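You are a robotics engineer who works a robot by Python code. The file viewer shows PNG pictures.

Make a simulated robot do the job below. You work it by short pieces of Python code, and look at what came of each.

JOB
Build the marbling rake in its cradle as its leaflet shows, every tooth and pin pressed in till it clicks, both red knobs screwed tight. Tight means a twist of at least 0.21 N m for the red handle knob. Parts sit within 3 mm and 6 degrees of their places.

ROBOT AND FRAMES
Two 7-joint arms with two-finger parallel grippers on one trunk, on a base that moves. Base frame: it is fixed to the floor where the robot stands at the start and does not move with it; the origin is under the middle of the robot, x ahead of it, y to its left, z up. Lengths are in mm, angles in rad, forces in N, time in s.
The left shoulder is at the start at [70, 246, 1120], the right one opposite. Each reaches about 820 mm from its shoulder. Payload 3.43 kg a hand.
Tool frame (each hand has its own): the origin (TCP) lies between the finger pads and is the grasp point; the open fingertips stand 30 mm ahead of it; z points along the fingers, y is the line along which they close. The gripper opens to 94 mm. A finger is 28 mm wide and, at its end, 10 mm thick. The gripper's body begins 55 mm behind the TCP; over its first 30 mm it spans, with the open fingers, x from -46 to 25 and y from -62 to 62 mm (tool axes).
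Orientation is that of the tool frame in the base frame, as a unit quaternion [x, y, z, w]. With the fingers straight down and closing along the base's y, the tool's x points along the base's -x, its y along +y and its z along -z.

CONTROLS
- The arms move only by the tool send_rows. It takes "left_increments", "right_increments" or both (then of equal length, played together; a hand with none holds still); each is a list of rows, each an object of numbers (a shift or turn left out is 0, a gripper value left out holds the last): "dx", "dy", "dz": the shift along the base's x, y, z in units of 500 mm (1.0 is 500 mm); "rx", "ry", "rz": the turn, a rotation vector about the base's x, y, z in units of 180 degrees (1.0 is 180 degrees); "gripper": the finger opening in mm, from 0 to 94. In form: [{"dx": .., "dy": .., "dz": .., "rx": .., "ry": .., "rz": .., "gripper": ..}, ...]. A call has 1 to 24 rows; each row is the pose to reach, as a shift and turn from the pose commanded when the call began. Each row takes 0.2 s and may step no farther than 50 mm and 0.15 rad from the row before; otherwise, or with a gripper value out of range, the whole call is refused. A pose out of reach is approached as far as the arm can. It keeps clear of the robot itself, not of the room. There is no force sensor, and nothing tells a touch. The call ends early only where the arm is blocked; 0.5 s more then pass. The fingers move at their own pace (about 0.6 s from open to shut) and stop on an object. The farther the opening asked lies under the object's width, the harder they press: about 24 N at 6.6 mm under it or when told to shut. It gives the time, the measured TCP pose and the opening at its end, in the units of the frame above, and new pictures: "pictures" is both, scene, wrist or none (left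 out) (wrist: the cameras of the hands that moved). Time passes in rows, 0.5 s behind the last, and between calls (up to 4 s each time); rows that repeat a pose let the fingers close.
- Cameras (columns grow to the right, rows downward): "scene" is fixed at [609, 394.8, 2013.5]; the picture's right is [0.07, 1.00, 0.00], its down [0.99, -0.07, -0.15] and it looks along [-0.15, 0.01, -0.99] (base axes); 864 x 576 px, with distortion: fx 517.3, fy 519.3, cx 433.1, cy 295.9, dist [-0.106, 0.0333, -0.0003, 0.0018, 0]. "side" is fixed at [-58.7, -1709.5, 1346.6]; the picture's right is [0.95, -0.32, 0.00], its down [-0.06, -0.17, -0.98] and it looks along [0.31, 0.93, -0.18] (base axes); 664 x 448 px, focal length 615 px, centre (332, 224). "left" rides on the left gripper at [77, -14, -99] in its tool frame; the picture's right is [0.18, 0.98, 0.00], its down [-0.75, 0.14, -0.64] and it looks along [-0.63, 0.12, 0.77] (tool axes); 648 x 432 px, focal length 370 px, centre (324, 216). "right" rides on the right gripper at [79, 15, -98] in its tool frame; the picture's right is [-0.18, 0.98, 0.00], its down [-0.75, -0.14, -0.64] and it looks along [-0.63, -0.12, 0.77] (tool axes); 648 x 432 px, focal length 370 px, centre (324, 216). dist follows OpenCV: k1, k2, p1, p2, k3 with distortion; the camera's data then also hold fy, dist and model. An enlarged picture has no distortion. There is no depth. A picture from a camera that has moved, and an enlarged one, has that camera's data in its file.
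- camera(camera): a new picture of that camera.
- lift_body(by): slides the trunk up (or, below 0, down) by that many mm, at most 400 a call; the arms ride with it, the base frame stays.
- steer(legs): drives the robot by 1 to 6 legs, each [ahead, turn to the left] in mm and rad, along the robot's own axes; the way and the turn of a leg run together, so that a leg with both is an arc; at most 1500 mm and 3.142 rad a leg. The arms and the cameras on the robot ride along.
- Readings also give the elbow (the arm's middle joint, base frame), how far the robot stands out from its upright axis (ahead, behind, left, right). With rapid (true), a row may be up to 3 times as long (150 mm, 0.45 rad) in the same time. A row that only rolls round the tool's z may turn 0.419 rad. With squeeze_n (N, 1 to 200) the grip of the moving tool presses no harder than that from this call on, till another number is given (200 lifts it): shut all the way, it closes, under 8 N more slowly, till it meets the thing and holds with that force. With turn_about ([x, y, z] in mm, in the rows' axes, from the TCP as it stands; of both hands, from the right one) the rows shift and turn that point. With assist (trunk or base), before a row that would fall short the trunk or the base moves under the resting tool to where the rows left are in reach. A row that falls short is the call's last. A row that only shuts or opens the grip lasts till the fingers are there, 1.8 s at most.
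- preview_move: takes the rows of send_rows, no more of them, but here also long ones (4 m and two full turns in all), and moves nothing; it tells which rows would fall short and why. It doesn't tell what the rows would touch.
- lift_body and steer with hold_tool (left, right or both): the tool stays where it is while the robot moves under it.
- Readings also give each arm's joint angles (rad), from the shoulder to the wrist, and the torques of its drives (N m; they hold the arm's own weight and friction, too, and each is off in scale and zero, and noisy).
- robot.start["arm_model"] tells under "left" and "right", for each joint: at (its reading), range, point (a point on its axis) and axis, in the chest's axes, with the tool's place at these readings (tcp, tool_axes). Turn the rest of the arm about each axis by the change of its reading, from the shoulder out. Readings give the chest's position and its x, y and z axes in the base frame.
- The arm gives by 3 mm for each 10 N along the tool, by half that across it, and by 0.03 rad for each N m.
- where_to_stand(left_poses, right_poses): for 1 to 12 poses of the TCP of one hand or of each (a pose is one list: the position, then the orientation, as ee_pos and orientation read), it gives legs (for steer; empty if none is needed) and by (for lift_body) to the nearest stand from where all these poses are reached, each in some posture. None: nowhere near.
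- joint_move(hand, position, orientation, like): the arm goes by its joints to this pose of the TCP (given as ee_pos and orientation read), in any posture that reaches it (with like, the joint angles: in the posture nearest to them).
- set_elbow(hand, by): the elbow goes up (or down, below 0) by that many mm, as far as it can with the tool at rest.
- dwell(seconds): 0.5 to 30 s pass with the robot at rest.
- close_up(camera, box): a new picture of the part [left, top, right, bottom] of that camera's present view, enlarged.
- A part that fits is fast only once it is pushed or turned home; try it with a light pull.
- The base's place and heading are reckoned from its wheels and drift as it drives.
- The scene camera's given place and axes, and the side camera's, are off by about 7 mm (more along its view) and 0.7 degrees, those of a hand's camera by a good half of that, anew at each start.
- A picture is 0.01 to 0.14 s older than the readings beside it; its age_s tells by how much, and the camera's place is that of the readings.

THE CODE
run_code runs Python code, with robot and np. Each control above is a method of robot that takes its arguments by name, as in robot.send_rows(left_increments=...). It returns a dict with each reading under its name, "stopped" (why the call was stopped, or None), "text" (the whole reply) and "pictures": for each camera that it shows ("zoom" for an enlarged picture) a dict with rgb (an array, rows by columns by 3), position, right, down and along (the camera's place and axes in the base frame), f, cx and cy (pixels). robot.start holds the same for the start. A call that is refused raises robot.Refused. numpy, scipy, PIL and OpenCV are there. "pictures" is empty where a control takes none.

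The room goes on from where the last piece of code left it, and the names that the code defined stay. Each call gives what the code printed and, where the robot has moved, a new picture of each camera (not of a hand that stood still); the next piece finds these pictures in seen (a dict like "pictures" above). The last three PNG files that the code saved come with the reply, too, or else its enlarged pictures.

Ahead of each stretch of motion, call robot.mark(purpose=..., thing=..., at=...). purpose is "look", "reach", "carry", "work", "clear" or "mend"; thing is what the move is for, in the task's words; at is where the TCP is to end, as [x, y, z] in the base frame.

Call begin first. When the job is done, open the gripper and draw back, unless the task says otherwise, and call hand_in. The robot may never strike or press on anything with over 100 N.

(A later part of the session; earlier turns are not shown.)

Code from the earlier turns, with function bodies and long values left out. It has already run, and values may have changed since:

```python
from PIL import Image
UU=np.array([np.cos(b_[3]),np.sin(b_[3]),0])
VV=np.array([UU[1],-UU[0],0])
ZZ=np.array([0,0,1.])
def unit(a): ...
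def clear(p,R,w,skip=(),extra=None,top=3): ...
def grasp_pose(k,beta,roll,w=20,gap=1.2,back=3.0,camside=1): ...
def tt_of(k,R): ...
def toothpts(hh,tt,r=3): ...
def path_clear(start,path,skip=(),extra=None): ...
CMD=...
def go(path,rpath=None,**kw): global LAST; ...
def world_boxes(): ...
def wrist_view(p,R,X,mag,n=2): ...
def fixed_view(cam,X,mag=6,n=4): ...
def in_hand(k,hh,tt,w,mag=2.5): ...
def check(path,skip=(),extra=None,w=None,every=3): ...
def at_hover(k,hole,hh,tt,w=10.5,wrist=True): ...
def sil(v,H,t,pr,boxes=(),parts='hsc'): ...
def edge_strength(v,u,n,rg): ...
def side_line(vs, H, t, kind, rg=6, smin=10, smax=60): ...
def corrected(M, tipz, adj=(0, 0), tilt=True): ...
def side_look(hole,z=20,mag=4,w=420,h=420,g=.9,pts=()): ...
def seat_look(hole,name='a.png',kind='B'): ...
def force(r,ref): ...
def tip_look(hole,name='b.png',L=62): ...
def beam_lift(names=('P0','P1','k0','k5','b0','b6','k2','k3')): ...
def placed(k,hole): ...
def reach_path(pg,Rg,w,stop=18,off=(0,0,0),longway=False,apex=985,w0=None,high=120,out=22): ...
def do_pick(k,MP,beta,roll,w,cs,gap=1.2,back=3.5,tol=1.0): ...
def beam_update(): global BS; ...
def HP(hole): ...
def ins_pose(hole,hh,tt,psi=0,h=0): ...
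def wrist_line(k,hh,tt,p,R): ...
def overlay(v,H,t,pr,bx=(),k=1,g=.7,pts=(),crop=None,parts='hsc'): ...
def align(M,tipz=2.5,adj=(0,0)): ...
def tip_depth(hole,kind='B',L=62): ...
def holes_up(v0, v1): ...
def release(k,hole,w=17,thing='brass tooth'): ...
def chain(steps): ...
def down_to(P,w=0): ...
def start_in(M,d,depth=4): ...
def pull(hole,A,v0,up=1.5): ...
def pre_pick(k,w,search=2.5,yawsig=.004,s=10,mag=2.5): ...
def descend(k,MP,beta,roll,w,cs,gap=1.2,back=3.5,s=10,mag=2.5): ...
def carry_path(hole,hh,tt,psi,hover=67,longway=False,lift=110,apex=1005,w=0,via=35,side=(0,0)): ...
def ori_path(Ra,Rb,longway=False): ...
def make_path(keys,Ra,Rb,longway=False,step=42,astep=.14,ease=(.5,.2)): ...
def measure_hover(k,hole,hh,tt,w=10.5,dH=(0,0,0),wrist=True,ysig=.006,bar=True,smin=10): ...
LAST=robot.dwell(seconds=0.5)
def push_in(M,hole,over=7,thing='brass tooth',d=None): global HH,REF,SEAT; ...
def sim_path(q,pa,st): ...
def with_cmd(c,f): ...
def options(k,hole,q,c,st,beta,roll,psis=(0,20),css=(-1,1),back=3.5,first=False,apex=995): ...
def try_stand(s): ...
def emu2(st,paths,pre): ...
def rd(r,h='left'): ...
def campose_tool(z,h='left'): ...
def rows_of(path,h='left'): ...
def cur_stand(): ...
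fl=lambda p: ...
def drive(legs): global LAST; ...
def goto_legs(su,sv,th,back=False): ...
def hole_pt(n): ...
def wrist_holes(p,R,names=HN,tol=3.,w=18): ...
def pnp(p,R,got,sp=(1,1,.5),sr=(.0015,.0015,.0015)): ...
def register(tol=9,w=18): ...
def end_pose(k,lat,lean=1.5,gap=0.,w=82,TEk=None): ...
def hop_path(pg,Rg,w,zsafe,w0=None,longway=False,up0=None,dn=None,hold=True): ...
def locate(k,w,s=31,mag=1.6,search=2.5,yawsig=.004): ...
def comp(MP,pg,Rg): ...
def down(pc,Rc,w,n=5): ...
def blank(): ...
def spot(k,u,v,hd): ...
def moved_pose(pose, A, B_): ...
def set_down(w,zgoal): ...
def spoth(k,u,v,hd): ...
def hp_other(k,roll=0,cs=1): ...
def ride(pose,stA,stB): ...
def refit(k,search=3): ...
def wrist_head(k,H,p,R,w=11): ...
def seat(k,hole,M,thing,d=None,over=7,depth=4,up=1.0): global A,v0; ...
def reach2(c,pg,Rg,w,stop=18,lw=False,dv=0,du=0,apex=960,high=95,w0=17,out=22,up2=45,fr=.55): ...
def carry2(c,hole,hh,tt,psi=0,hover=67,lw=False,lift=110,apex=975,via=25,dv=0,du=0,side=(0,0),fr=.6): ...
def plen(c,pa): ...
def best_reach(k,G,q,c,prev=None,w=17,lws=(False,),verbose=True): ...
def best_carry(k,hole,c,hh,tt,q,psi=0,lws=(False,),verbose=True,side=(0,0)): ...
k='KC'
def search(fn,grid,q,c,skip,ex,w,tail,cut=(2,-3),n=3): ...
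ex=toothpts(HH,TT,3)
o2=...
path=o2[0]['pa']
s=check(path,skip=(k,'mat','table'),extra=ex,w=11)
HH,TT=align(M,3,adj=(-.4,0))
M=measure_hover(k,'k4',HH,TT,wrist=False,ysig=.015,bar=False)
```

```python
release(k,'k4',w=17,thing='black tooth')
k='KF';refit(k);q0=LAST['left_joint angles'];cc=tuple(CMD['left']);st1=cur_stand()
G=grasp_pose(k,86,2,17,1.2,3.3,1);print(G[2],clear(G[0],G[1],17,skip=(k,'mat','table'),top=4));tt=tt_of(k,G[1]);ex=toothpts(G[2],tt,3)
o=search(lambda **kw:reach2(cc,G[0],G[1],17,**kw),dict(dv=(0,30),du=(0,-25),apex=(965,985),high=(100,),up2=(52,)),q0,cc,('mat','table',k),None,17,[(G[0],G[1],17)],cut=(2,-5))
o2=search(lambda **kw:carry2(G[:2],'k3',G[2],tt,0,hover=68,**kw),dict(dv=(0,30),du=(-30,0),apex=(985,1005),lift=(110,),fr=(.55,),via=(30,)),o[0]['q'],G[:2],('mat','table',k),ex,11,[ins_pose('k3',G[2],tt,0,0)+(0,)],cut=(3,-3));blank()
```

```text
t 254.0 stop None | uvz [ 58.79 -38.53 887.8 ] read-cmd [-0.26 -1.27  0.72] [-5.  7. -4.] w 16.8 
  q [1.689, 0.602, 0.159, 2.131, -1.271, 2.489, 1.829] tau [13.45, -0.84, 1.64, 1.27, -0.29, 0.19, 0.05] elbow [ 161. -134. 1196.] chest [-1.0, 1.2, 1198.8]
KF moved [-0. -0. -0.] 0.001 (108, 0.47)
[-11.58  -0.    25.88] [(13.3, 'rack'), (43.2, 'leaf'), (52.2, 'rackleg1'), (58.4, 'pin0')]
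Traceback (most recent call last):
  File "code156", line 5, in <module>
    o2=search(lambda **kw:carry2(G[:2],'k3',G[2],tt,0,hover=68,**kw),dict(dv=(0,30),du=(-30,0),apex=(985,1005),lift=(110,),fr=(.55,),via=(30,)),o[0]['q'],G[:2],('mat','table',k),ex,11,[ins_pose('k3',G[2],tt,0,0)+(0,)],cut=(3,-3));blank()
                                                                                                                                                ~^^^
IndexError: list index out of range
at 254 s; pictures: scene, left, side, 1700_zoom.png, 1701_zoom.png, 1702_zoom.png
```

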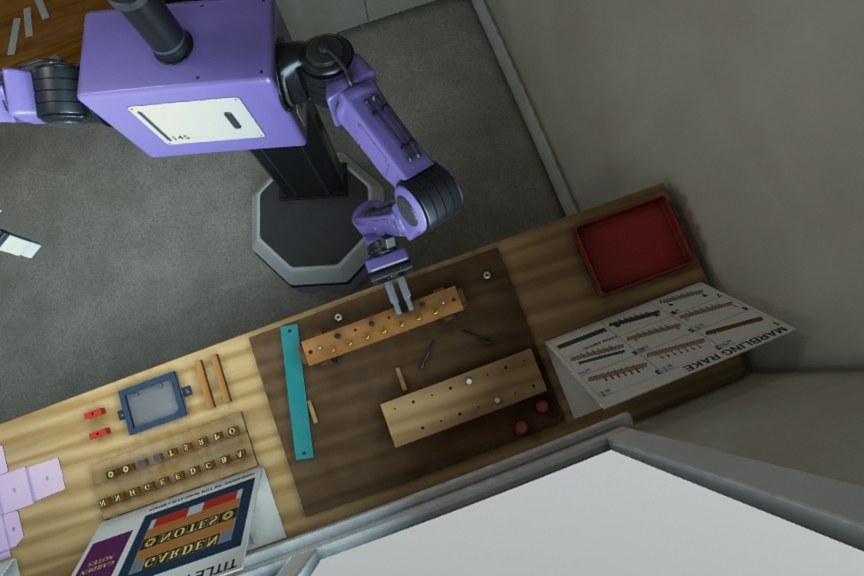

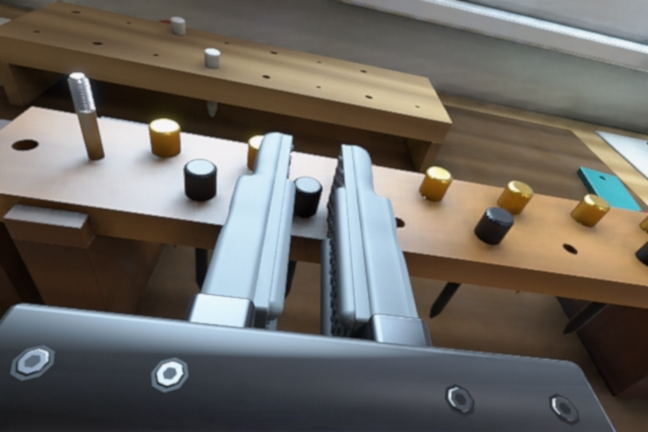

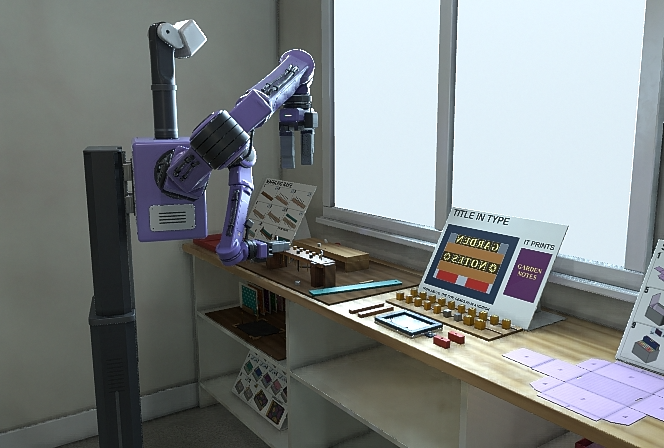

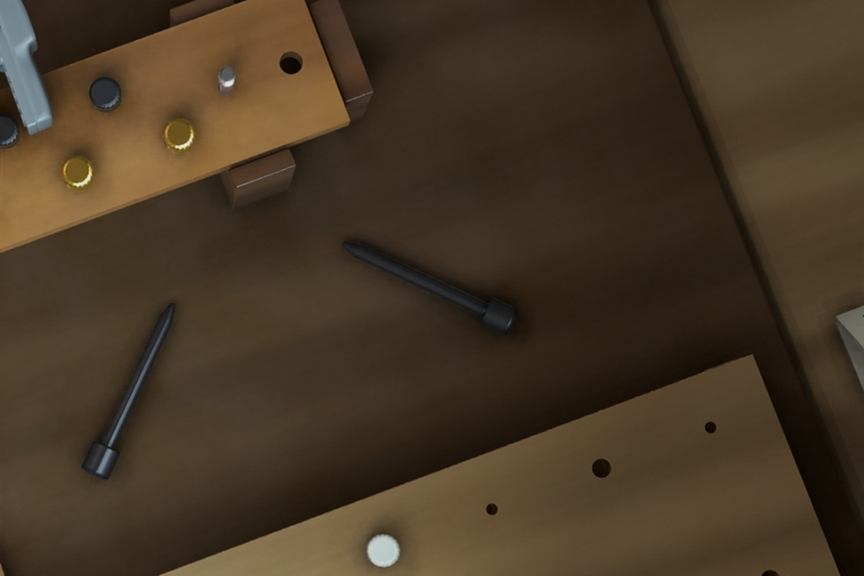

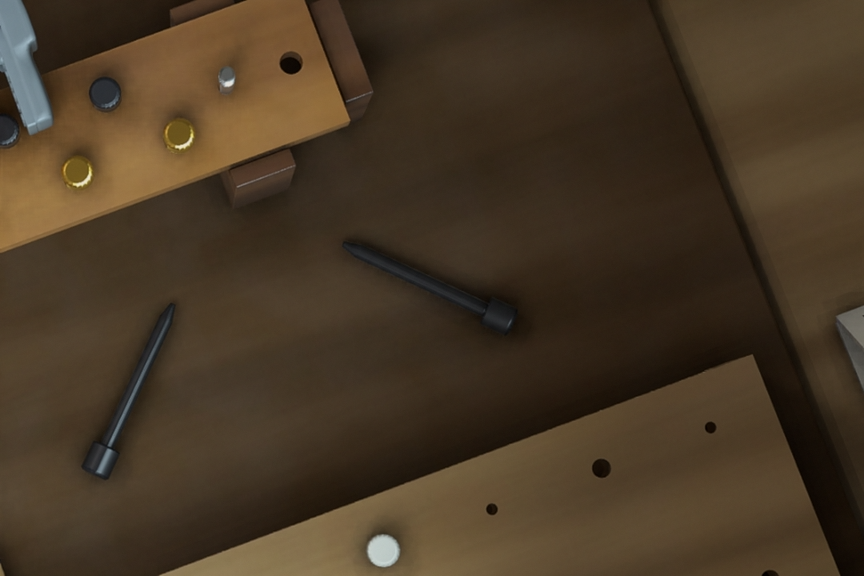

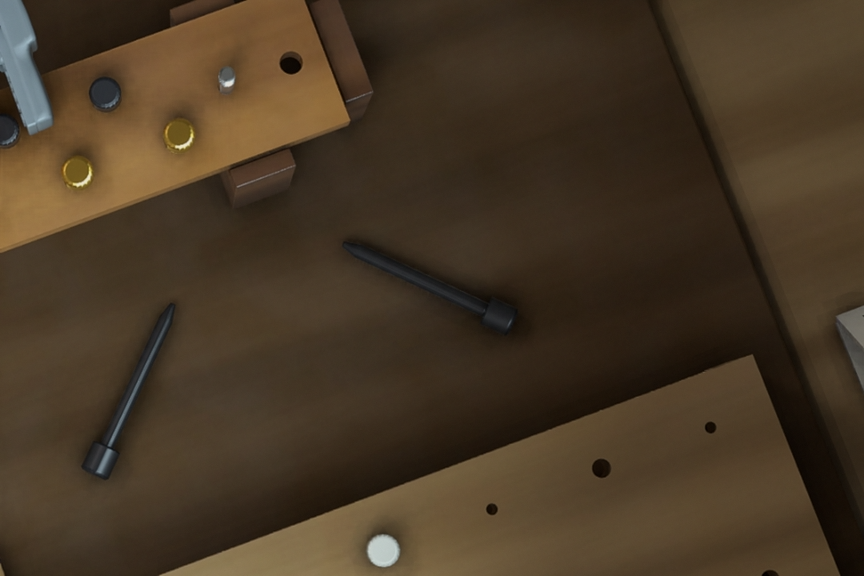

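```python
for cs in (1,-1):
    G=grasp_pose(k,86 if cs>0 else 84,2,17,1.2,3.3,cs);tt=tt_of(k,G[1]);ex=toothpts(G[2],tt,3)
    print(cs,clear(G[0],G[1],17,skip=(k,'mat','table'),top=3))
    for lw in (False,True):
        pa=reach2(cc,G[0],G[1],17,dv=0,apex=975,high=100,up2=52,lw=lw)
        q1,e,mg,sc,ez=sim_path(q0,pa+[(G[0],G[1],17)],st1);print('  ',lw,len(pa),round(e,1),q1.round(2),mg.round(2),round(sc),min(path_clear(cc,pa,('mat','table',k),None)[2:-4]))
        if e<1:
          for lw2 in (False,True):
            pb=carry2(G[:2],'k3',G[2],tt,0,hover=68,dv=0,apex=990,lift=110,via=30,lw=lw2)
            q2,e,mg,sc,ez=sim_path(q1,pb+[ins_pose('k3',G[2],tt,0,0)+(0,)],st1);print('        ',lw2,len(pb),round(e,1),q2.round(2),mg.round(2),round(sc),min(path_clear(G[:2],[(a,b,11) for a,b,_ in pb],('mat','table',k),ex)[2:-3]))
blank()
```

```text
1 [(13.3, 'rack'), (43.2, 'leaf'), (52.2, 'rackleg1')]
   False 18 152.8 [ 1.54  0.15 -0.92  0.96  1.57 -1.23  3.  ] [0.17 0.42 1.6  0.11 1.29 0.4  0.  ] 83 (28.6, 'rack')
   True 46 0.0 [ 1.53  0.14 -0.94  0.96 -2.23  1.24 -0.32] [0.5  0.42 1.63 0.11 0.37 0.4  1.23] 62 (28.8, 'rack')
         False 18 125.1 [ 1.65 -0.4  -0.28  2.15  0.17  1.98 -3.  ] [0.62 0.   1.53 0.05 0.62 0.88 0.  ] 24 (22.1, 'KC')
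         True 46 0.0 [ 1.74  0.29  0.13  2.15 -0.92  2.48  2.01] [0.47 0.15 1.45 0.05 0.62 0.38 0.99] 48 (21.1, 'KC')
-1 [(12.3, 'rack'), (51.0, 'rackleg1'), (54.2, 'leg1')]
   False 26 0.0 [ 1.72  0.81  0.38  0.91 -0.28 -1.05  0.98] [0.32 0.8  2.17 0.11 1.56 0.4  1.12] 111 (26.4, 'rack')
         False 18 0.0 [ 1.79 -0.16 -0.05  2.17 -0.36  2.23 -0.55] [0.29 0.16 2.04 0.04 1.59 0.63 1.61] 32 (21.8, 'KC')
         True 46 566.2 [ 2.68  2.41 -0.37  2.17  2.3  -1.1   1.98] [0.   0.14 1.21 0.   0.   1.42 0.  ] 93 (20.9, 'KC')
   True 36 177.7 [0.67 0.84 2.57 0.88 0.42 1.82 3.  ] [0.   1.05 0.   0.11 1.56 0.4  0.  ] 137 (27.4, 'rack')
at 254 s; pictures: a.png
```

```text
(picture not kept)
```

```python
def trial(k,hole,cs,be,ro,q,c,dvr=0,dvc=0):
    G=grasp_pose(k,be,ro,17,1.2,3.3,cs);tt=tt_of(k,G[1]);ex=toothpts(G[2],tt,3)
    pa=reach2(c,G[0],G[1],17,dv=dvr,apex=975,high=100,up2=50)
    q1,e,mg,sc,ez=sim_path(q,pa+[(G[0],G[1],17)],st1);print(k,hole,cs,'reach',len(pa),round(e,1),q1.round(2),mg.min().round(2),round(sc),min(path_clear(c,pa,('mat','table',k),None)[2:-4]))
    pb=carry2(G[:2],hole,G[2],tt,0,hover=68,dv=dvc,apex=990,lift=110,via=30);I=ins_pose(hole,G[2],tt,0,0)
    q2,e,mg,sc,ez=sim_path(q1,pb+[I+(0,)],st1);print('        carry',len(pb),round(e,1),q2.round(2),mg.min().round(2),round(sc),min(path_clear(G[:2],[(a,b,11) for a,b,_ in pb],('mat','table',k),ex)[2:-3]),clear(*I,17,skip=(k,'beam'),top=2))
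    return q2,I
refit('KE')
for h1,h2 in (('k1','k3'),('k3','k1')):
    q2,I=trial('KE',h1,1,86,-2,q0,cc)
    for cs in (1,-1): trial('KF',h2,cs,86 if cs>0 else 82,2,q2,I)
blank()
```

```text
KE moved [-0.  0. -0.] 0.0 (108, 0.78)
KE k1 1 reach 18 0.0 [ 1.76  0.54  0.49  1.13  2.    0.97 -0.53] 0.11 114 (29.8, 'rack')
        carry 18 0.0 [ 1.76 -0.04  0.22  2.06 -0.48  2.35  2.19] 0.15 78 (22.3, 'KA') [(13.8, 'BF'), (13.9, 'BG')]
KF k3 1 reach 18 0.0 [1.7  0.89 0.52 0.96 2.08 1.04 0.53] 0.14 80 (27.7, 'rack')
        carry 18 0.0 [ 1.61  0.73  0.38  2.15 -1.25  2.35  1.69] 0.02 108 (22.1, 'KC') [(13.8, 'BA'), (13.9, 'BC')]
KF k3 -1 reach 26 0.0 [ 1.72  0.72  0.2   0.85  0.01 -1.08  0.86] 0.14 80 (24.7, 'rack')
        carry 18 0.0 [ 1.81 -0.15 -0.05  2.2  -0.34  2.18 -0.53] 0.03 37 (21.5, 'KC') [(14.9, 'KA'), (15.0, 'BA')]
KE k3 1 reach 18 0.0 [ 1.76  0.54  0.49  1.13  2.    0.97 -0.53] 0.11 114 (29.8, 'rack')
        carry 18 0.0 [ 1.72  0.41  0.19  2.15 -1.03  2.48  1.9 ] 0.07 107 (23.0, 'BC') [(13.8, 'BA'), (13.9, 'BC')]
KF k1 1 reach 18 152.8 [ 1.54  0.15 -0.92  0.96  1.57 -1.23  3.  ] 0.0 75 (27.6, 'rack')
        carry 18 268.4 [ 0.11  0.82  2.14  2.06  2.58 -1.59 -0.94] 0.0 19 (20.6, 'KA') [(13.8, 'BF'), (13.9, 'BG')]
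KF k1 -1 reach 26 0.0 [ 1.7   0.77  0.3   0.85 -0.11 -1.1   0.91] 0.11 115 (24.7, 'rack')
        carry 18 0.0 [ 1.85 -0.21  0.15  2.11 -0.17  2.11 -0.66] 0.08 19 (20.1, 'KA') [(14.9, 'KD'), (15.0, 'BF')]
at 254 s; pictures: a.png
```

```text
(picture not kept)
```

```python
k='KE';G=grasp_pose(k,86,-2,17,1.2,3.3,1);print(G[2],clear(G[0],G[1],17,skip=(k,'mat','table'),top=4))
path=reach2(cc,G[0],G[1],17,dv=0,apex=968,high=100,up2=50)
s=check(path,skip=('mat','table'))
if 'every row' in s:
    robot.mark(purpose='reach',thing='black tooth',at=fl(G[0]))
    go(path);MP=pre_pick(k,16.6,s=15);print(clear(MP[0],MP[1],17,skip=(k,)))
    Image.fromarray(tip_depth('k4')[0]).save('b.png')
```

```text
[-11.58  -0.    25.88] [(15.0, 'rack'), (18.5, 'rest1'), (39.6, 'beam'), (51.8, 'BC')]
18 rows; clear: KC:2 KC:21 BC:34 BC:36 BC:38 BC:40 BC:42 BC:45 BC:48 BC:52 BC:57 beam:61 beam:64 rack:30 rack:19 rack:15 KE:10 KE:10
  sim err 0.0 min margin [0.41 0.73 2.1  0.12 0.82 0.4  1.08] end [ 1.81  0.55  0.46  1.17  2.01  0.99 -0.52] [ 138.53 -126.54 1234.41]
   every row is in reach
t 258.1 stop None | uvz [ 39.35 120.65 835.6 ] read-cmd [ 2.46 -0.06 -1.44] [-4.  5.  3.] w 16.8 
  q [1.813, 0.511, 0.421, 1.136, 2.086, 0.983, -0.56] tau [22.12, -1.5, 2.88, -2.97, -0.1, -0.14, 0.08] elbow [ 131. -127. 1235.] chest [-1.0, 1.1, 1199.3]
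pose-cmd [ 2.89 -0.07 -0.93] [-4.   4.1  1.7] tooth shift [ 0.    0.93 -0.  ] yaw mrad 2.2 (51, 0.47)
[(12.4, 'rack'), (18.2, 'mat'), (19.1, 'rest1')]
at 258 s; pictures: scene, left, side, a.png, b.png
```

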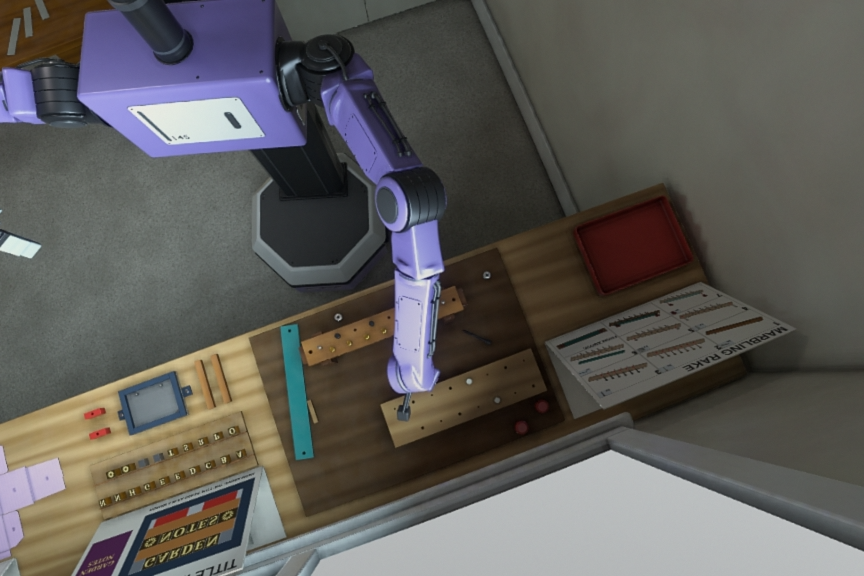

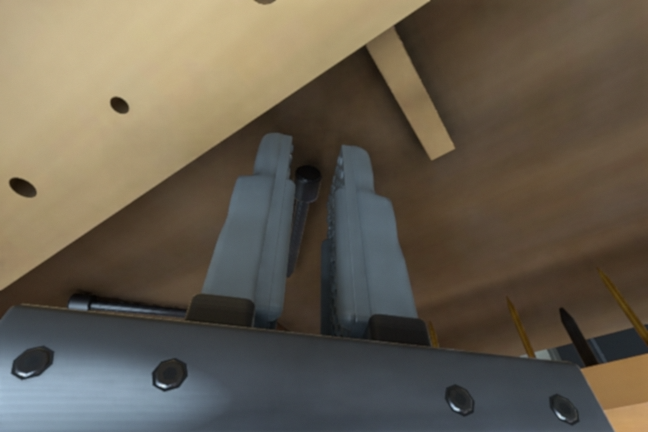

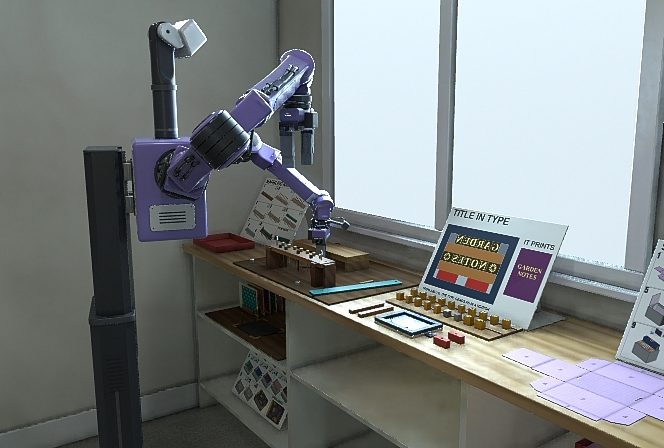

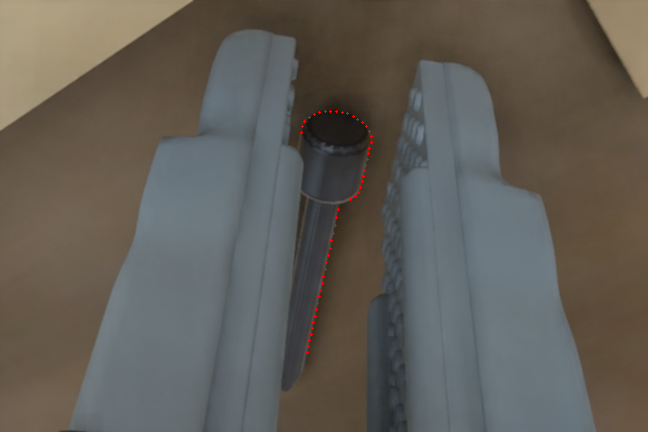

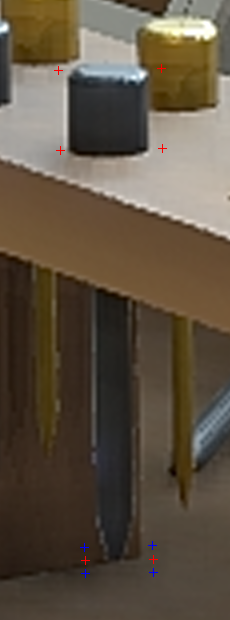

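```python
HH,TT=do_pick(k,MP,86,-2,17,1,gap=1.3,back=3.3,tol=1.5)
print(HH,TT,LAST['left_gripper_width']);TT=unit(TT+[0,0,-.02]);HH=HH-[0,0,.6]
cc=tuple(CMD['left']);ex=toothpts(HH,TT,3)
path=carry2(cc,'k1',HH,TT,0,hover=68,dv=0,apex=992,lift=110,via=32)
s=check(path,skip=(k,'mat','table'),extra=ex,w=11)
cl=path_clear(cc,[(a,b,11) for a,b,_ in path],(k,'mat','table'),ex)
if 'every row' in s and 9.5<LAST['left_gripper_width']<11.5 and min(cl[:-3])[0]>12:
    robot.mark(purpose='carry',thing='black tooth',at=fl(ins_pose('k1',HH,TT,0,0)[0]))
    go(path);M=measure_hover(k,'k1',HH,TT,wrist=False,ysig=.015);print(M['hh'],M['tt'])
```

```text
t 259.4 stop None | uvz [ 39.81 118.07 818.5 ] read-cmd [ 2.68 -2.05 -1.58] [1. 7. 1.] w 16.4 
  q [1.775, 0.508, 0.424, 1.126, 2.079, 0.948, -0.538] tau [20.87, -1.44, 2.79, -2.58, -0.02, 0.03, 0.04] elbow [ 130. -125. 1225.] chest [-1.2, 1.0, 1199.3]
head in tool [-10.91  -1.28  25.96] wanted [-11.57   0.    25.99] (40, 0.33)
t 260.2 stop None | uvz [ 39.8  117.76 818.4 ] read-cmd [ 2.38 -2.15 -1.68] [-1.  5.  3.] w 10.5 
  q [1.777, 0.51, 0.424, 1.131, 2.079, 0.944, -0.534] tau [19.95, -2.4, 2.84, -2.94, -0.01, 0.17, 0.01] elbow [ 130. -125. 1225.] chest [-1.0, 1.0, 1199.3]
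[-10.91  -0.    25.96] [-1.    0.    0.07] 10.5
18 rows; clear: rack:20 rack:23 beam:29 beam:30 BB:29 BC:28 BC:26 BC:26 BC:28 BA:27 BA:26 KA:25 KA:25 BG:26 BG:27 beam:14 beam:6 beam:6
  sim err 0.0 min margin [0.45 0.37 2.15 0.15 0.81 0.55 0.79] end [ 1.99 -0.03  0.25  2.25 -0.4   2.31  2.2 ] [ -16.93 -149.97 1291.64]
   every row is in reach
t 264.2 stop None | uvz [-61.51 -37.25 957.4 ] read-cmd [ 0.08 -0.91  0.06] [ 3.  8. -2.] w 10.5 
  q [1.997, -0.04, 0.248, 2.244, -0.38, 2.285, 2.22] tau [14.77, 0.96, 0.87, 0.06, -0.03, 0.44, 0.06] elbow [ -21. -151. 1295.] chest [-0.6, 0.5, 1200.2]
bar shift [-0.66 -0.47 -0.02] n 4 res 0.11
readings: tip-hole [ 0.29 -0.88  5.91] pose-cmd [-0.43 -0.31  0.06] [ 3.8  7.6 -1.9]
side line 1.45 0.04 0.95 | head-hole [ 0.24 -1.62 74.16] tip-hole [ 1.38 -5.81  6.3 ] tilt mrad [ 17. -62.] vs readings [ 0.35 -1.17  0.25] (114, 0.82)
[-10.73  -0.35  24.18] [-1.   -0.01 -0.  ]
at 264 s; pictures: scene, left, side, a.png
```

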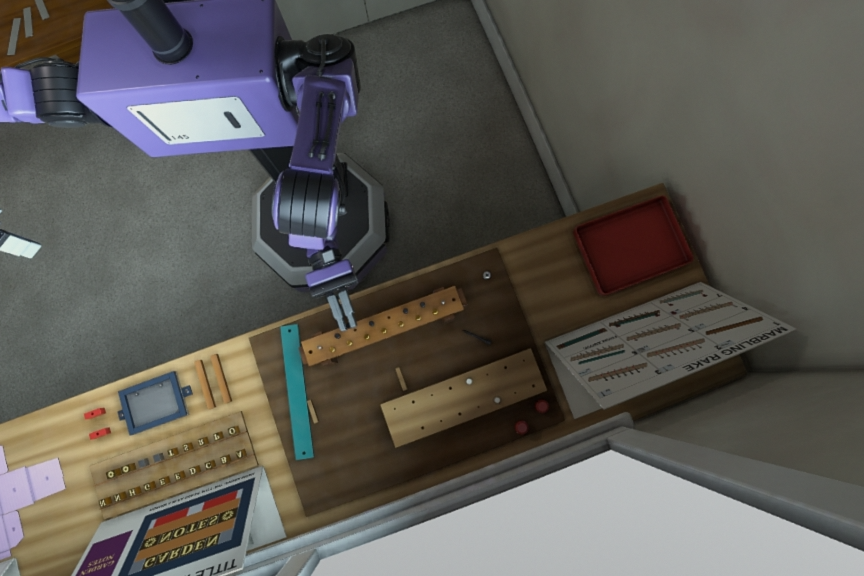

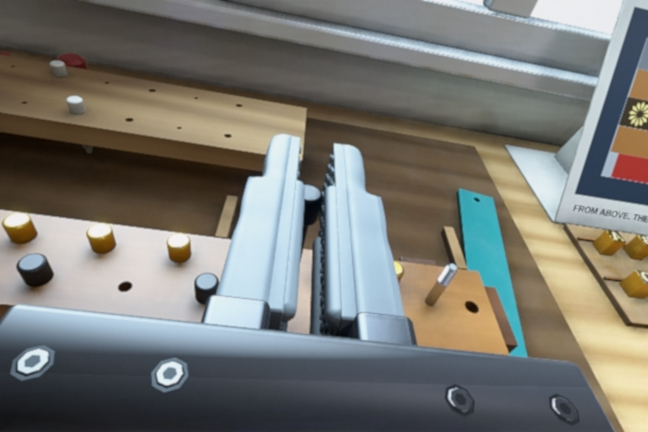

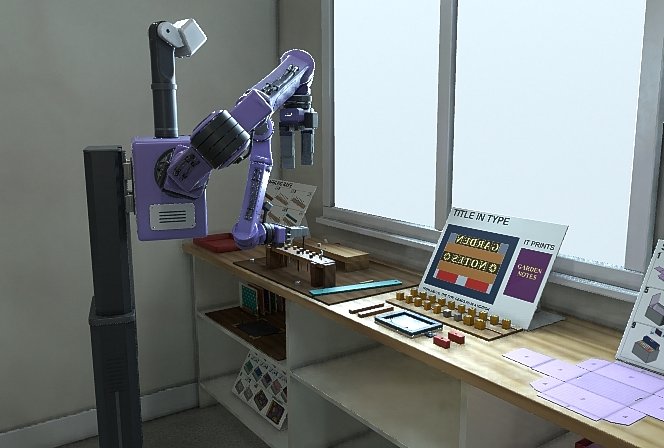

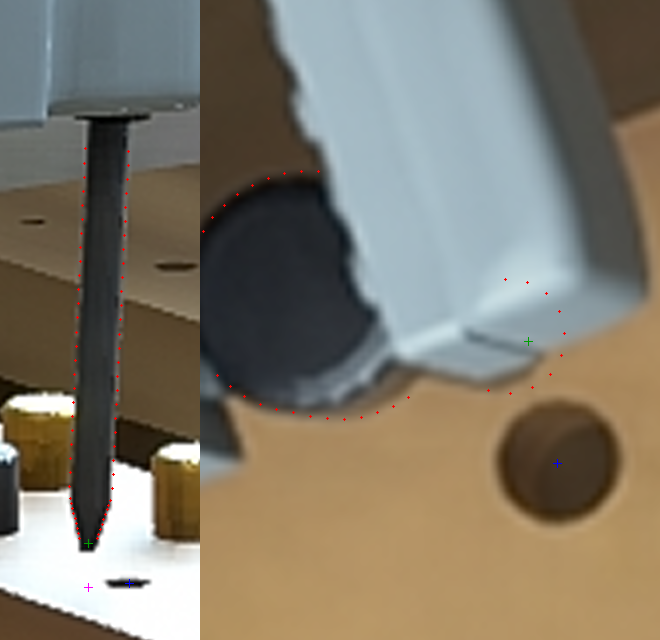

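```python
HH,TT=align(M,3.5,adj=(-1.0,-.7));M=measure_hover(k,'k1',HH,TT,wrist=False,ysig=.015,bar=False)
```

```text
shift [-0.22  0.81 -4.37]
t 265.1 stop None | uvz [-62.05 -37.2  953.9 ] read-cmd [-0.56 -1.43  0.94] [-4.  7. -4.] w 10.5 
  q [1.946, -0.12, 0.211, 2.196, -0.4, 2.386, 2.229] tau [14.95, 0.79, 0.47, 0.18, -0.02, 0.47, 0.08] elbow [ -42. -158. 1277.] chest [-0.9, 0.9, 1200.2]
readings: tip-hole [-0.96 -0.97  3.83] pose-cmd [-1.03 -0.94  0.46] [-3.   8.5 -2.2]
side line 1.06 -0.026 0.94 | head-hole [-0.24 -0.88 71.11] tip-hole [0.93 0.05 3.13] tilt mrad [17. 14.] vs readings [ 0.28 -0.1  -0.71] (127, 0.74)
at 265 s; pictures: scene, left, side, a.png
```

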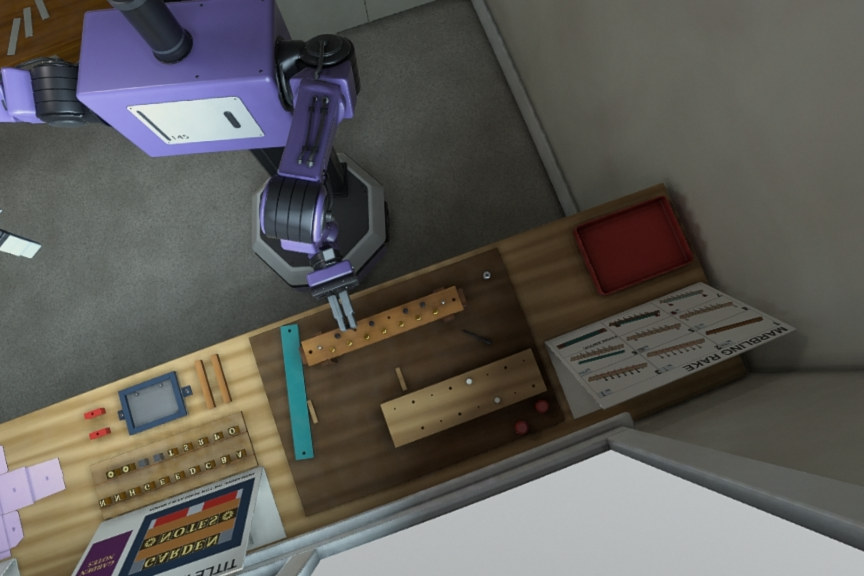

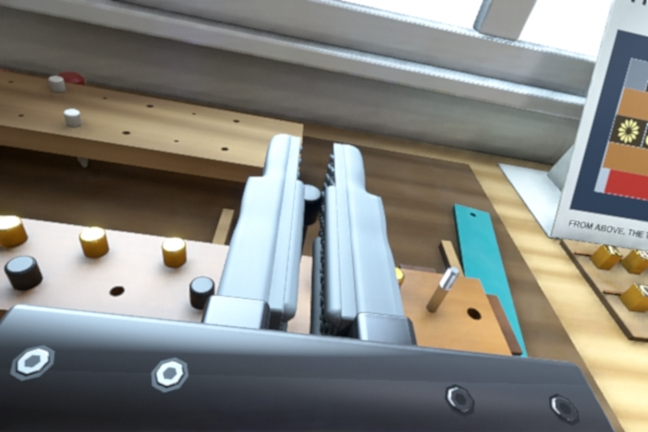

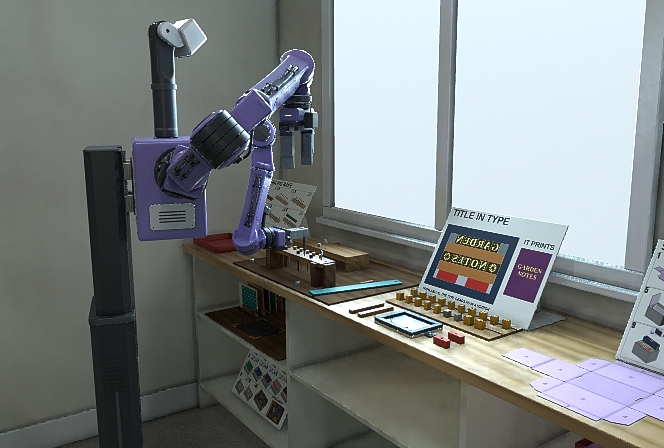

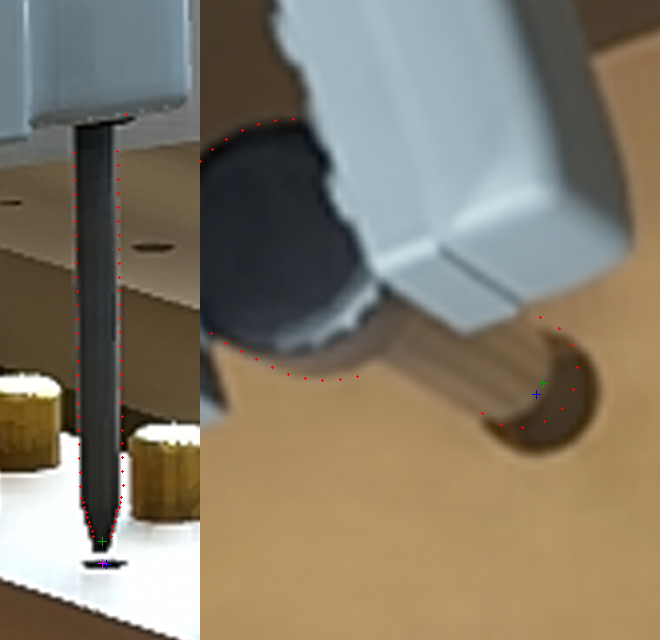

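```python
M['t']=unit(M['t']-(UU*1.2+VV*.8)/68);M['tt']=M['R'].T@M['t'];M['H']=M['H']-ZZ*.8;M['hh']=M['R'].T@(M['H']-M['p'])
ok=seat(k,'k1',M,'black tooth',d=(0.3,1.0),over=6.5,up=0.8)
```

```text
t 266.3 stop None | uvz [-61.19 -34.86 946.6 ] read-cmd [ 0.57 -0.51 -0.05] [-5.  7. -1.] w 10.5 
  q [1.923, -0.126, 0.202, 2.178, -0.405, 2.389, 2.232] tau [14.86, 0.72, 0.57, 0.28, 0.01, 0.47, 0.07] elbow [ -41. -155. 1273.] chest [-0.8, 0.5, 1200.2]
start F [-0.   0.4 -0. ] short by -0.6
t 268.2 stop None | uvz [-59.93 -36.25 886.6 ] read-cmd [-0.53  0.57  3.89] [  2. -15.   2.] w 10.6 
  q [1.698, -0.176, 0.138, 1.976, -0.429, 2.443, 2.239] tau [6.22, -1.39, 1.5, 2.4, -0.31, -1.58, 0.07] elbow [ -57. -153. 1208.] chest [-3.5, 1.9, 1200.4]
F [ 0.7  0.7 17.8] head underside by readings [ 0.81  0.21 -1.31]
t 269.2 stop None | uvz [-60.96 -36.67 888.4 ] read-cmd [-0.64 -0.52 -1.61] [-4. 10.  1.] w 10.5 
  q [1.719, -0.157, 0.154, 2.0, -0.429, 2.417, 2.239] tau [17.75, -1.18, 1.0, 0.17, -0.2, 0.81, 0.04] elbow [ -52. -148. 1213.] chest [-2.0, 1.4, 1199.9]
F [ 1.6  2.2 -6. ] bar rose {'P0': 0.75, 'P1': 0.09}
at 269 s; pictures: scene, left, side, a.png
```

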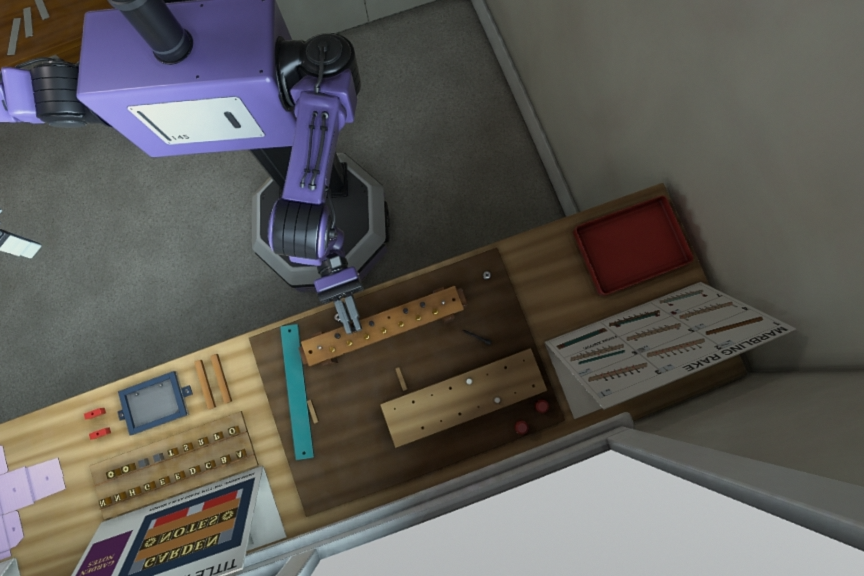

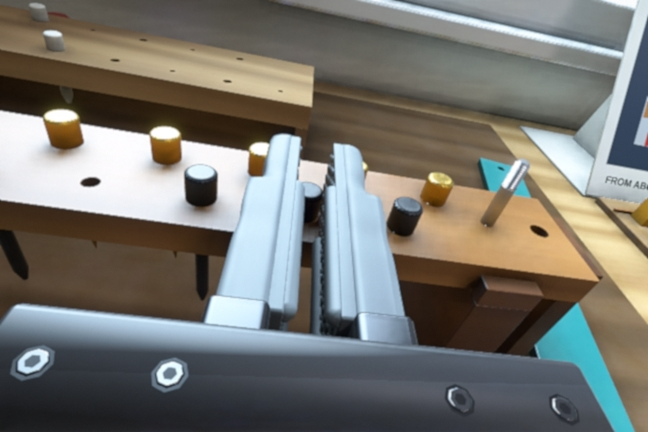

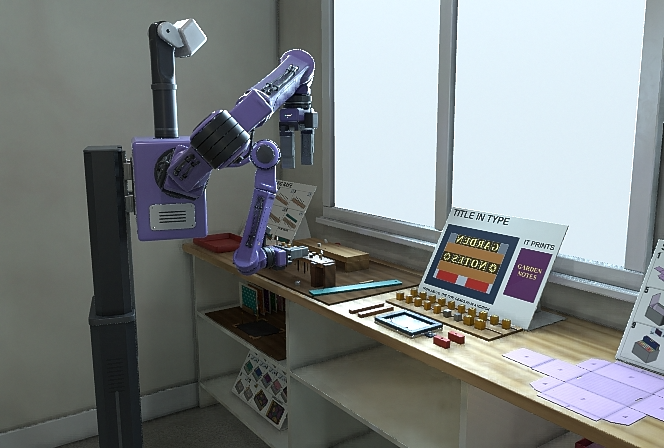

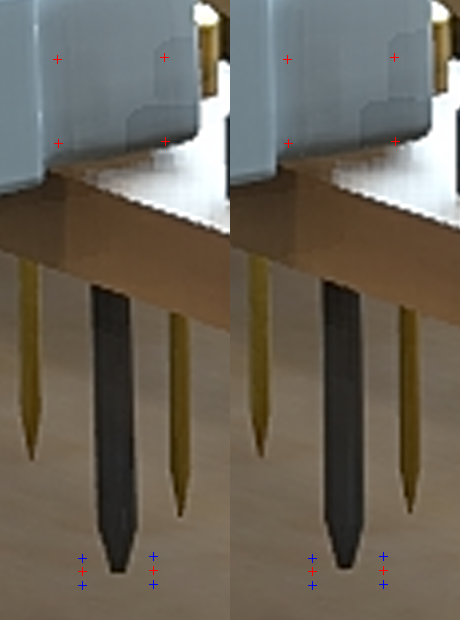

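```python
release(k,'k1',w=17,thing='black tooth')
k='KF';q0=LAST['left_joint angles'];cc=tuple(CMD['left']);st1=cur_stand()
G=grasp_pose(k,85,2,17,1.2,3.3,1);print(G[2],clear(G[0],G[1],17,skip=(k,'mat','table'),top=4));tt=tt_of(k,G[1]);ex=toothpts(G[2],tt,3)
o=search(lambda **kw:reach2(cc,G[0],G[1],17,**kw),dict(dv=(0,30),du=(0,),apex=(970,985),high=(100,),up2=(50,)),q0,cc,('mat','table',k),None,17,[(G[0],G[1],17)],cut=(2,-5))
if o:
    o2=search(lambda **kw:carry2(G[:2],'k3',G[2],tt,0,hover=68,**kw),dict(dv=(20,45),du=(-30,0),apex=(985,1000),lift=(110,),fr=(.55,),via=(30,)),o[0]['q'],G[:2],('mat','table',k),ex,11,[ins_pose('k3',G[2],tt,0,0)+(0,)],cut=(3,-3))
    path=o[0]['pa'];s=check(path,skip=('mat','table'))
blank()
```

```text
t 270.4 stop None | uvz [-62.09 -36.38 886.8 ] read-cmd [-0.04 -1.53 -0.41] [0. 2. 3.] w 16.5 
  q [1.707, -0.164, 0.15, 1.986, -0.428, 2.426, 2.234] tau [15.07, 0.65, 0.19, 0.5, -0.01, 0.49, 0.08] elbow [ -52. -153. 1208.] chest [-2.2, 1.2, 1200.1]
[-11.61  -0.    26.32] [(12.9, 'rack'), (41.0, 'leaf'), (51.6, 'rackleg1'), (58.6, 'pin0')]
   {'kw': {'dv': 0, 'du': 0, 'apex': 970, 'high': 100, 'up2': 50}, 'n': 19, 'L': 459, 'mg': 0.16, 'sc': 69, 'cl': (34.8, 'KA'), 'q': array([1.69, 0.87, 0.51, 0.92, 2.13, 1.06, 0.48])}
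   {'kw': {'dv': 30, 'du': 0, 'apex': 970, 'high': 100, 'up2': 50}, 'n': 19, 'L': 461, 'mg': 0.21, 'sc': 69, 'cl': (34.6, 'BG'), 'q': array([1.68, 0.87, 0.52, 0.92, 2.12, 1.07, 0.48])}
   {'kw': {'dv': 0, 'du': 0, 'apex': 985, 'high': 100, 'up2': 50}, 'n': 19, 'L': 466, 'mg': 0.15, 'sc': 69, 'cl': (36.5, 'KA'), 'q': array([1.69, 0.87, 0.51, 0.92, 2.13, 1.06, 0.48])}
   {'kw': {'dv': 20, 'du': -30, 'apex': 1000, 'lift': 110, 'fr': 0.55, 'via': 30}, 'n': 18, 'L': 400, 'mg': 0.07, 'sc': 111, 'cl': (23.9, 'BC'), 'q': array([ 1.61,  0.75,  0.39,  2.15, -1.22,  2.31,  1.7 ])}
   {'kw': {'dv': 45, 'du': -30, 'apex': 1000, 'lift': 110, 'fr': 0.55, 'via': 30}, 'n': 18, 'L': 408, 'mg': 0.09, 'sc': 112, 'cl': (22.7, 'BC'), 'q': array([ 1.6 ,  0.76,  0.41,  2.15, -1.23,  2.3 ,  1.7 ])}
   {'kw': {'dv': 45, 'du': 0, 'apex': 1000, 'lift': 110, 'fr': 0.55, 'via': 30}, 'n': 18, 'L': 405, 'mg': 0.09, 'sc': 112, 'cl': (21.4, 'BC'), 'q': array([ 1.58,  0.79,  0.43,  2.15, -1.24,  2.29,  1.68])}
19 rows; clear: KE:2 KE:22 KA:35 BA:37 BA:39 BC:41 BC:44 BB:47 BB:50 BD:53 BD:59 leg1:60 beam:65 rack:61 rack:26 rack:16 rack:13 KF:10 KF:10
  sim err 0.0 min margin [0.29 0.26 2.1  0.16 0.72 0.43 0.7 ] end [1.76 0.88 0.46 0.97 2.12 1.08 0.49] [ 226.75 -159.92 1211.58]
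   every row is in reach
at 270 s; pictures: scene, left, side, a.png
```

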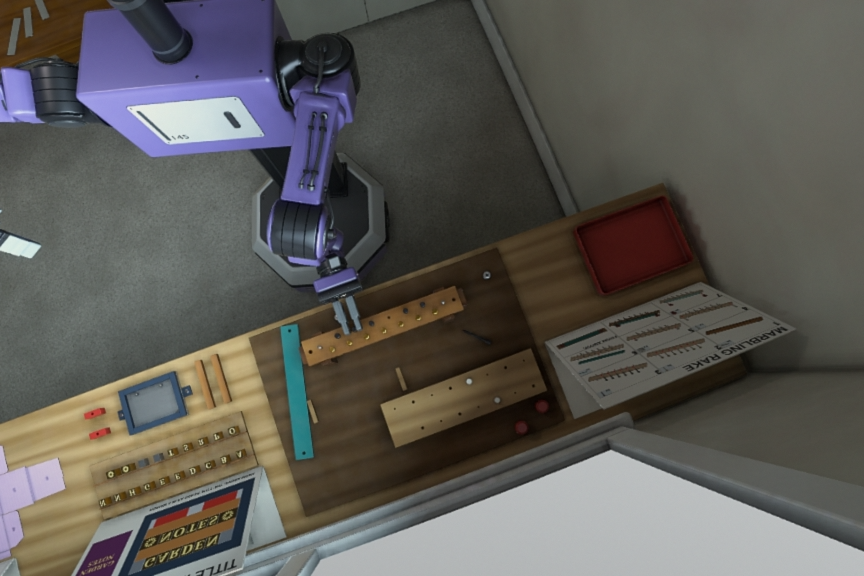

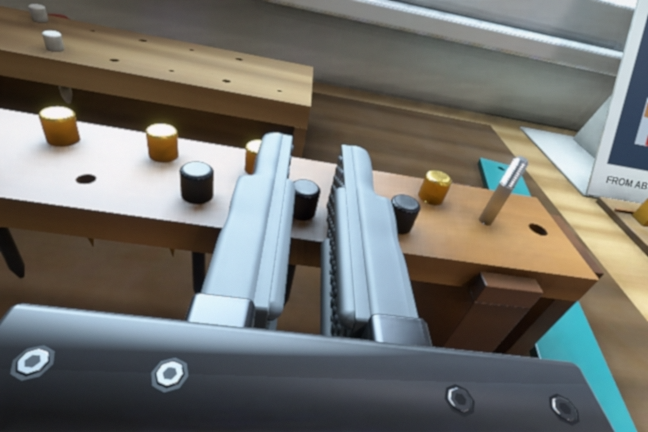

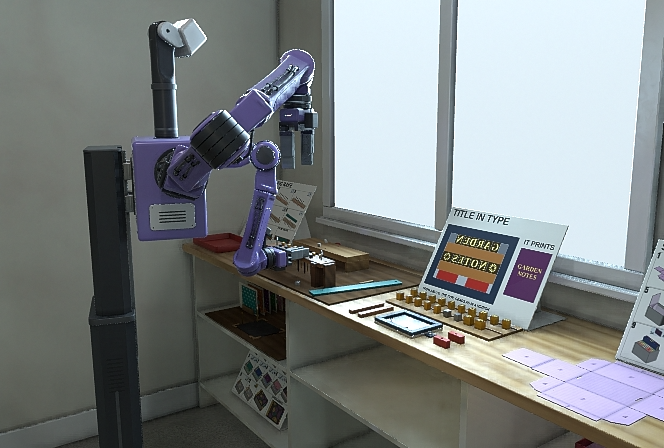

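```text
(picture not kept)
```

```python
robot.mark(purpose='reach',thing='black tooth',at=fl(G[0]))
go(path);MP=pre_pick(k,16.6,s=15);print(clear(MP[0],MP[1],17,skip=(k,)))
Image.fromarray(tip_depth('k1')[0]).save('b.png')
```

```text
t 274.8 stop None | uvz [227.54 119.08 837.4 ] read-cmd [-1.67  0.15  0.14] [-3.  2.  1.] w 16.5 
  q [1.782, 0.866, 0.415, 0.979, 2.164, 1.068, 0.478] tau [17.76, -4.46, 3.52, -3.26, 0.08, -0.11, 0.09] elbow [ 225. -159. 1216.] chest [-2.0, 1.5, 1200.2]
pose-cmd [-1.37  0.13  0.09] [-2.2  1.6  0.8] tooth shift [ 0.22  0.33 -0.  ] yaw mrad -0.6 (62, 0.48)
[(14.2, 'rack'), (19.2, 'mat'), (24.3, 'table')]
at 275 s; pictures: scene, left, side, a.png, b.png
```

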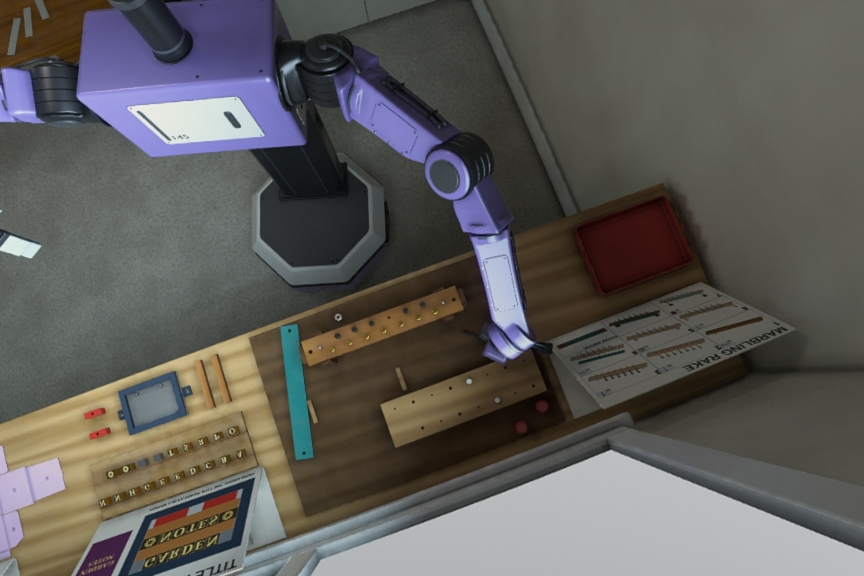

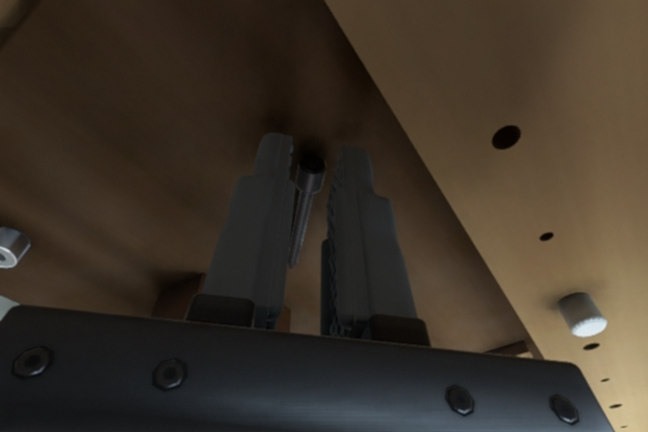

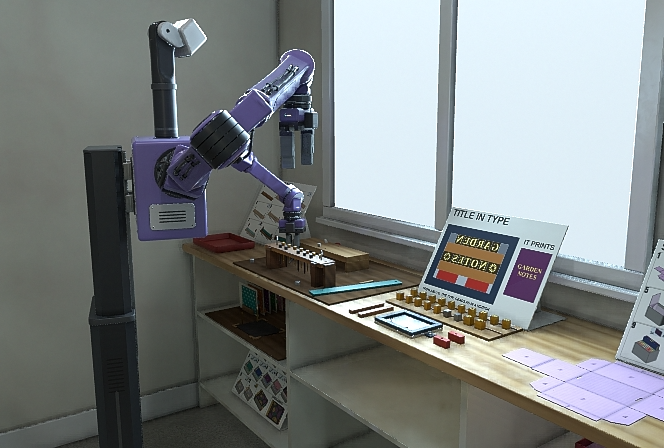

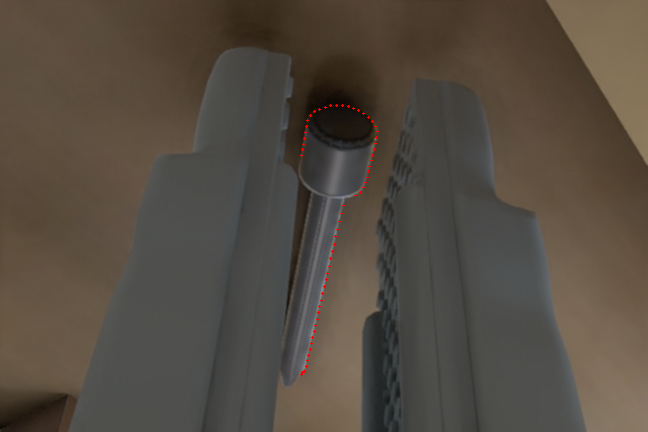

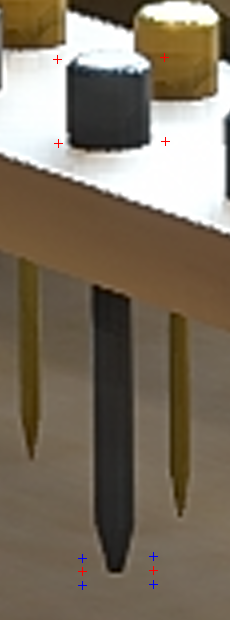

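```python
HH,TT=do_pick(k,MP,85,2,17,1,gap=1.2,back=3.3,tol=1.5)
print(HH,TT,LAST['left_gripper_width']);TT=unit(TT+[0,0,-.035]);HH=HH-[0,0,.8]
cc=tuple(CMD['left']);ex=toothpts(HH,TT,3)
path=carry2(cc,'k3',HH,TT,0,hover=68,dv=30,du=-30,apex=1000,lift=110,via=30,fr=.55)
s=check(path,skip=(k,'mat','table'),extra=ex,w=11)
cl=path_clear(cc,[(a,b,11) for a,b,_ in path],(k,'mat','table'),ex)
if 'every row' in s and 9.5<LAST['left_gripper_width']<11.5 and min(cl[:-3])[0]>12:
    robot.mark(purpose='carry',thing='black tooth',at=fl(ins_pose('k3',HH,TT,0,0)[0]))
    go(path);M=measure_hover(k,'k3',HH,TT,wrist=False,ysig=.015);print(M['hh'],M['tt'])
```

```text
t 275.8 stop None | uvz [226.85 122.74 819.1 ] read-cmd [ 0.17  1.15 -0.1 ] [-5.  4.  2.] w 16.5 
  q [1.696, 0.841, 0.456, 0.915, 2.196, 1.054, 0.457] tau [18.04, -2.81, 2.85, -3.17, 0.05, -0.13, 0.07] elbow [ 220. -155. 1204.] chest [-2.2, 1.2, 1200.3]
head in tool [-12.64  -0.39  26.42] wanted [-11.61   0.    26.32] (45, 0.34)
t 276.4 stop None | uvz [226.91 122.55 819.  ] read-cmd [-0.03  1.16 -0.2 ] [-3.  5.  5.] w 10.7 
  q [1.695, 0.84, 0.456, 0.913, 2.196, 1.054, 0.459] tau [17.8, -3.22, 2.6, -2.9, 0.06, -0.07, 0.08] elbow [ 217. -153. 1201.] chest [-2.5, 1.0, 1200.3]
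[-12.64  -0.    26.42] [-1.    0.    0.09] 10.7
18 rows; clear: rack:13 rack:17 leg1:29 leg1:33 leg1:39 BD:40 BD:40 BB:39 BB:37 BB:36 BC:33 BC:28 BC:24 BC:23 BC:24 beam:14 beam:6 beam:6
  sim err 0.0 min margin [0.19 1.18 2.12 0.09 0.72 0.55 0.99] end [ 1.87  0.81  0.3   2.34 -1.19  2.31  1.64] [ 213.02 -154.72 1234.43]
   every row is in reach
t 280.4 stop None | uvz [ 19.21 -38.89 957.6 ] read-cmd [-1.44 -0.57 -1.52] [-1.  2. -4.] w 10.7 
  q [1.943, 0.592, 0.195, 2.347, -1.084, 2.402, 1.772] tau [12.89, -3.17, 2.44, 1.55, -0.5, 0.22, 0.02] elbow [ 165. -138. 1257.] chest [-1.1, 2.2, 1197.5]
bar shift not updated
readings: tip-hole [-0.49 -1.04  4.44] pose-cmd [-0.79 -0.69 -1.54] [ 0.3  1.1 -4.3]
side line 0.78 0.002 1.05 | head-hole [-0.56 -1.07 72.2 ] tip-hole [ 0.1  -1.42  4.21] tilt mrad [10. -5.] vs readings [-0.03 -0.1  -0.24] (135, 0.79)
[-12.88   0.03  25.54] [-1.   -0.01  0.05]
at 280 s; pictures: scene, left, side, a.png
```

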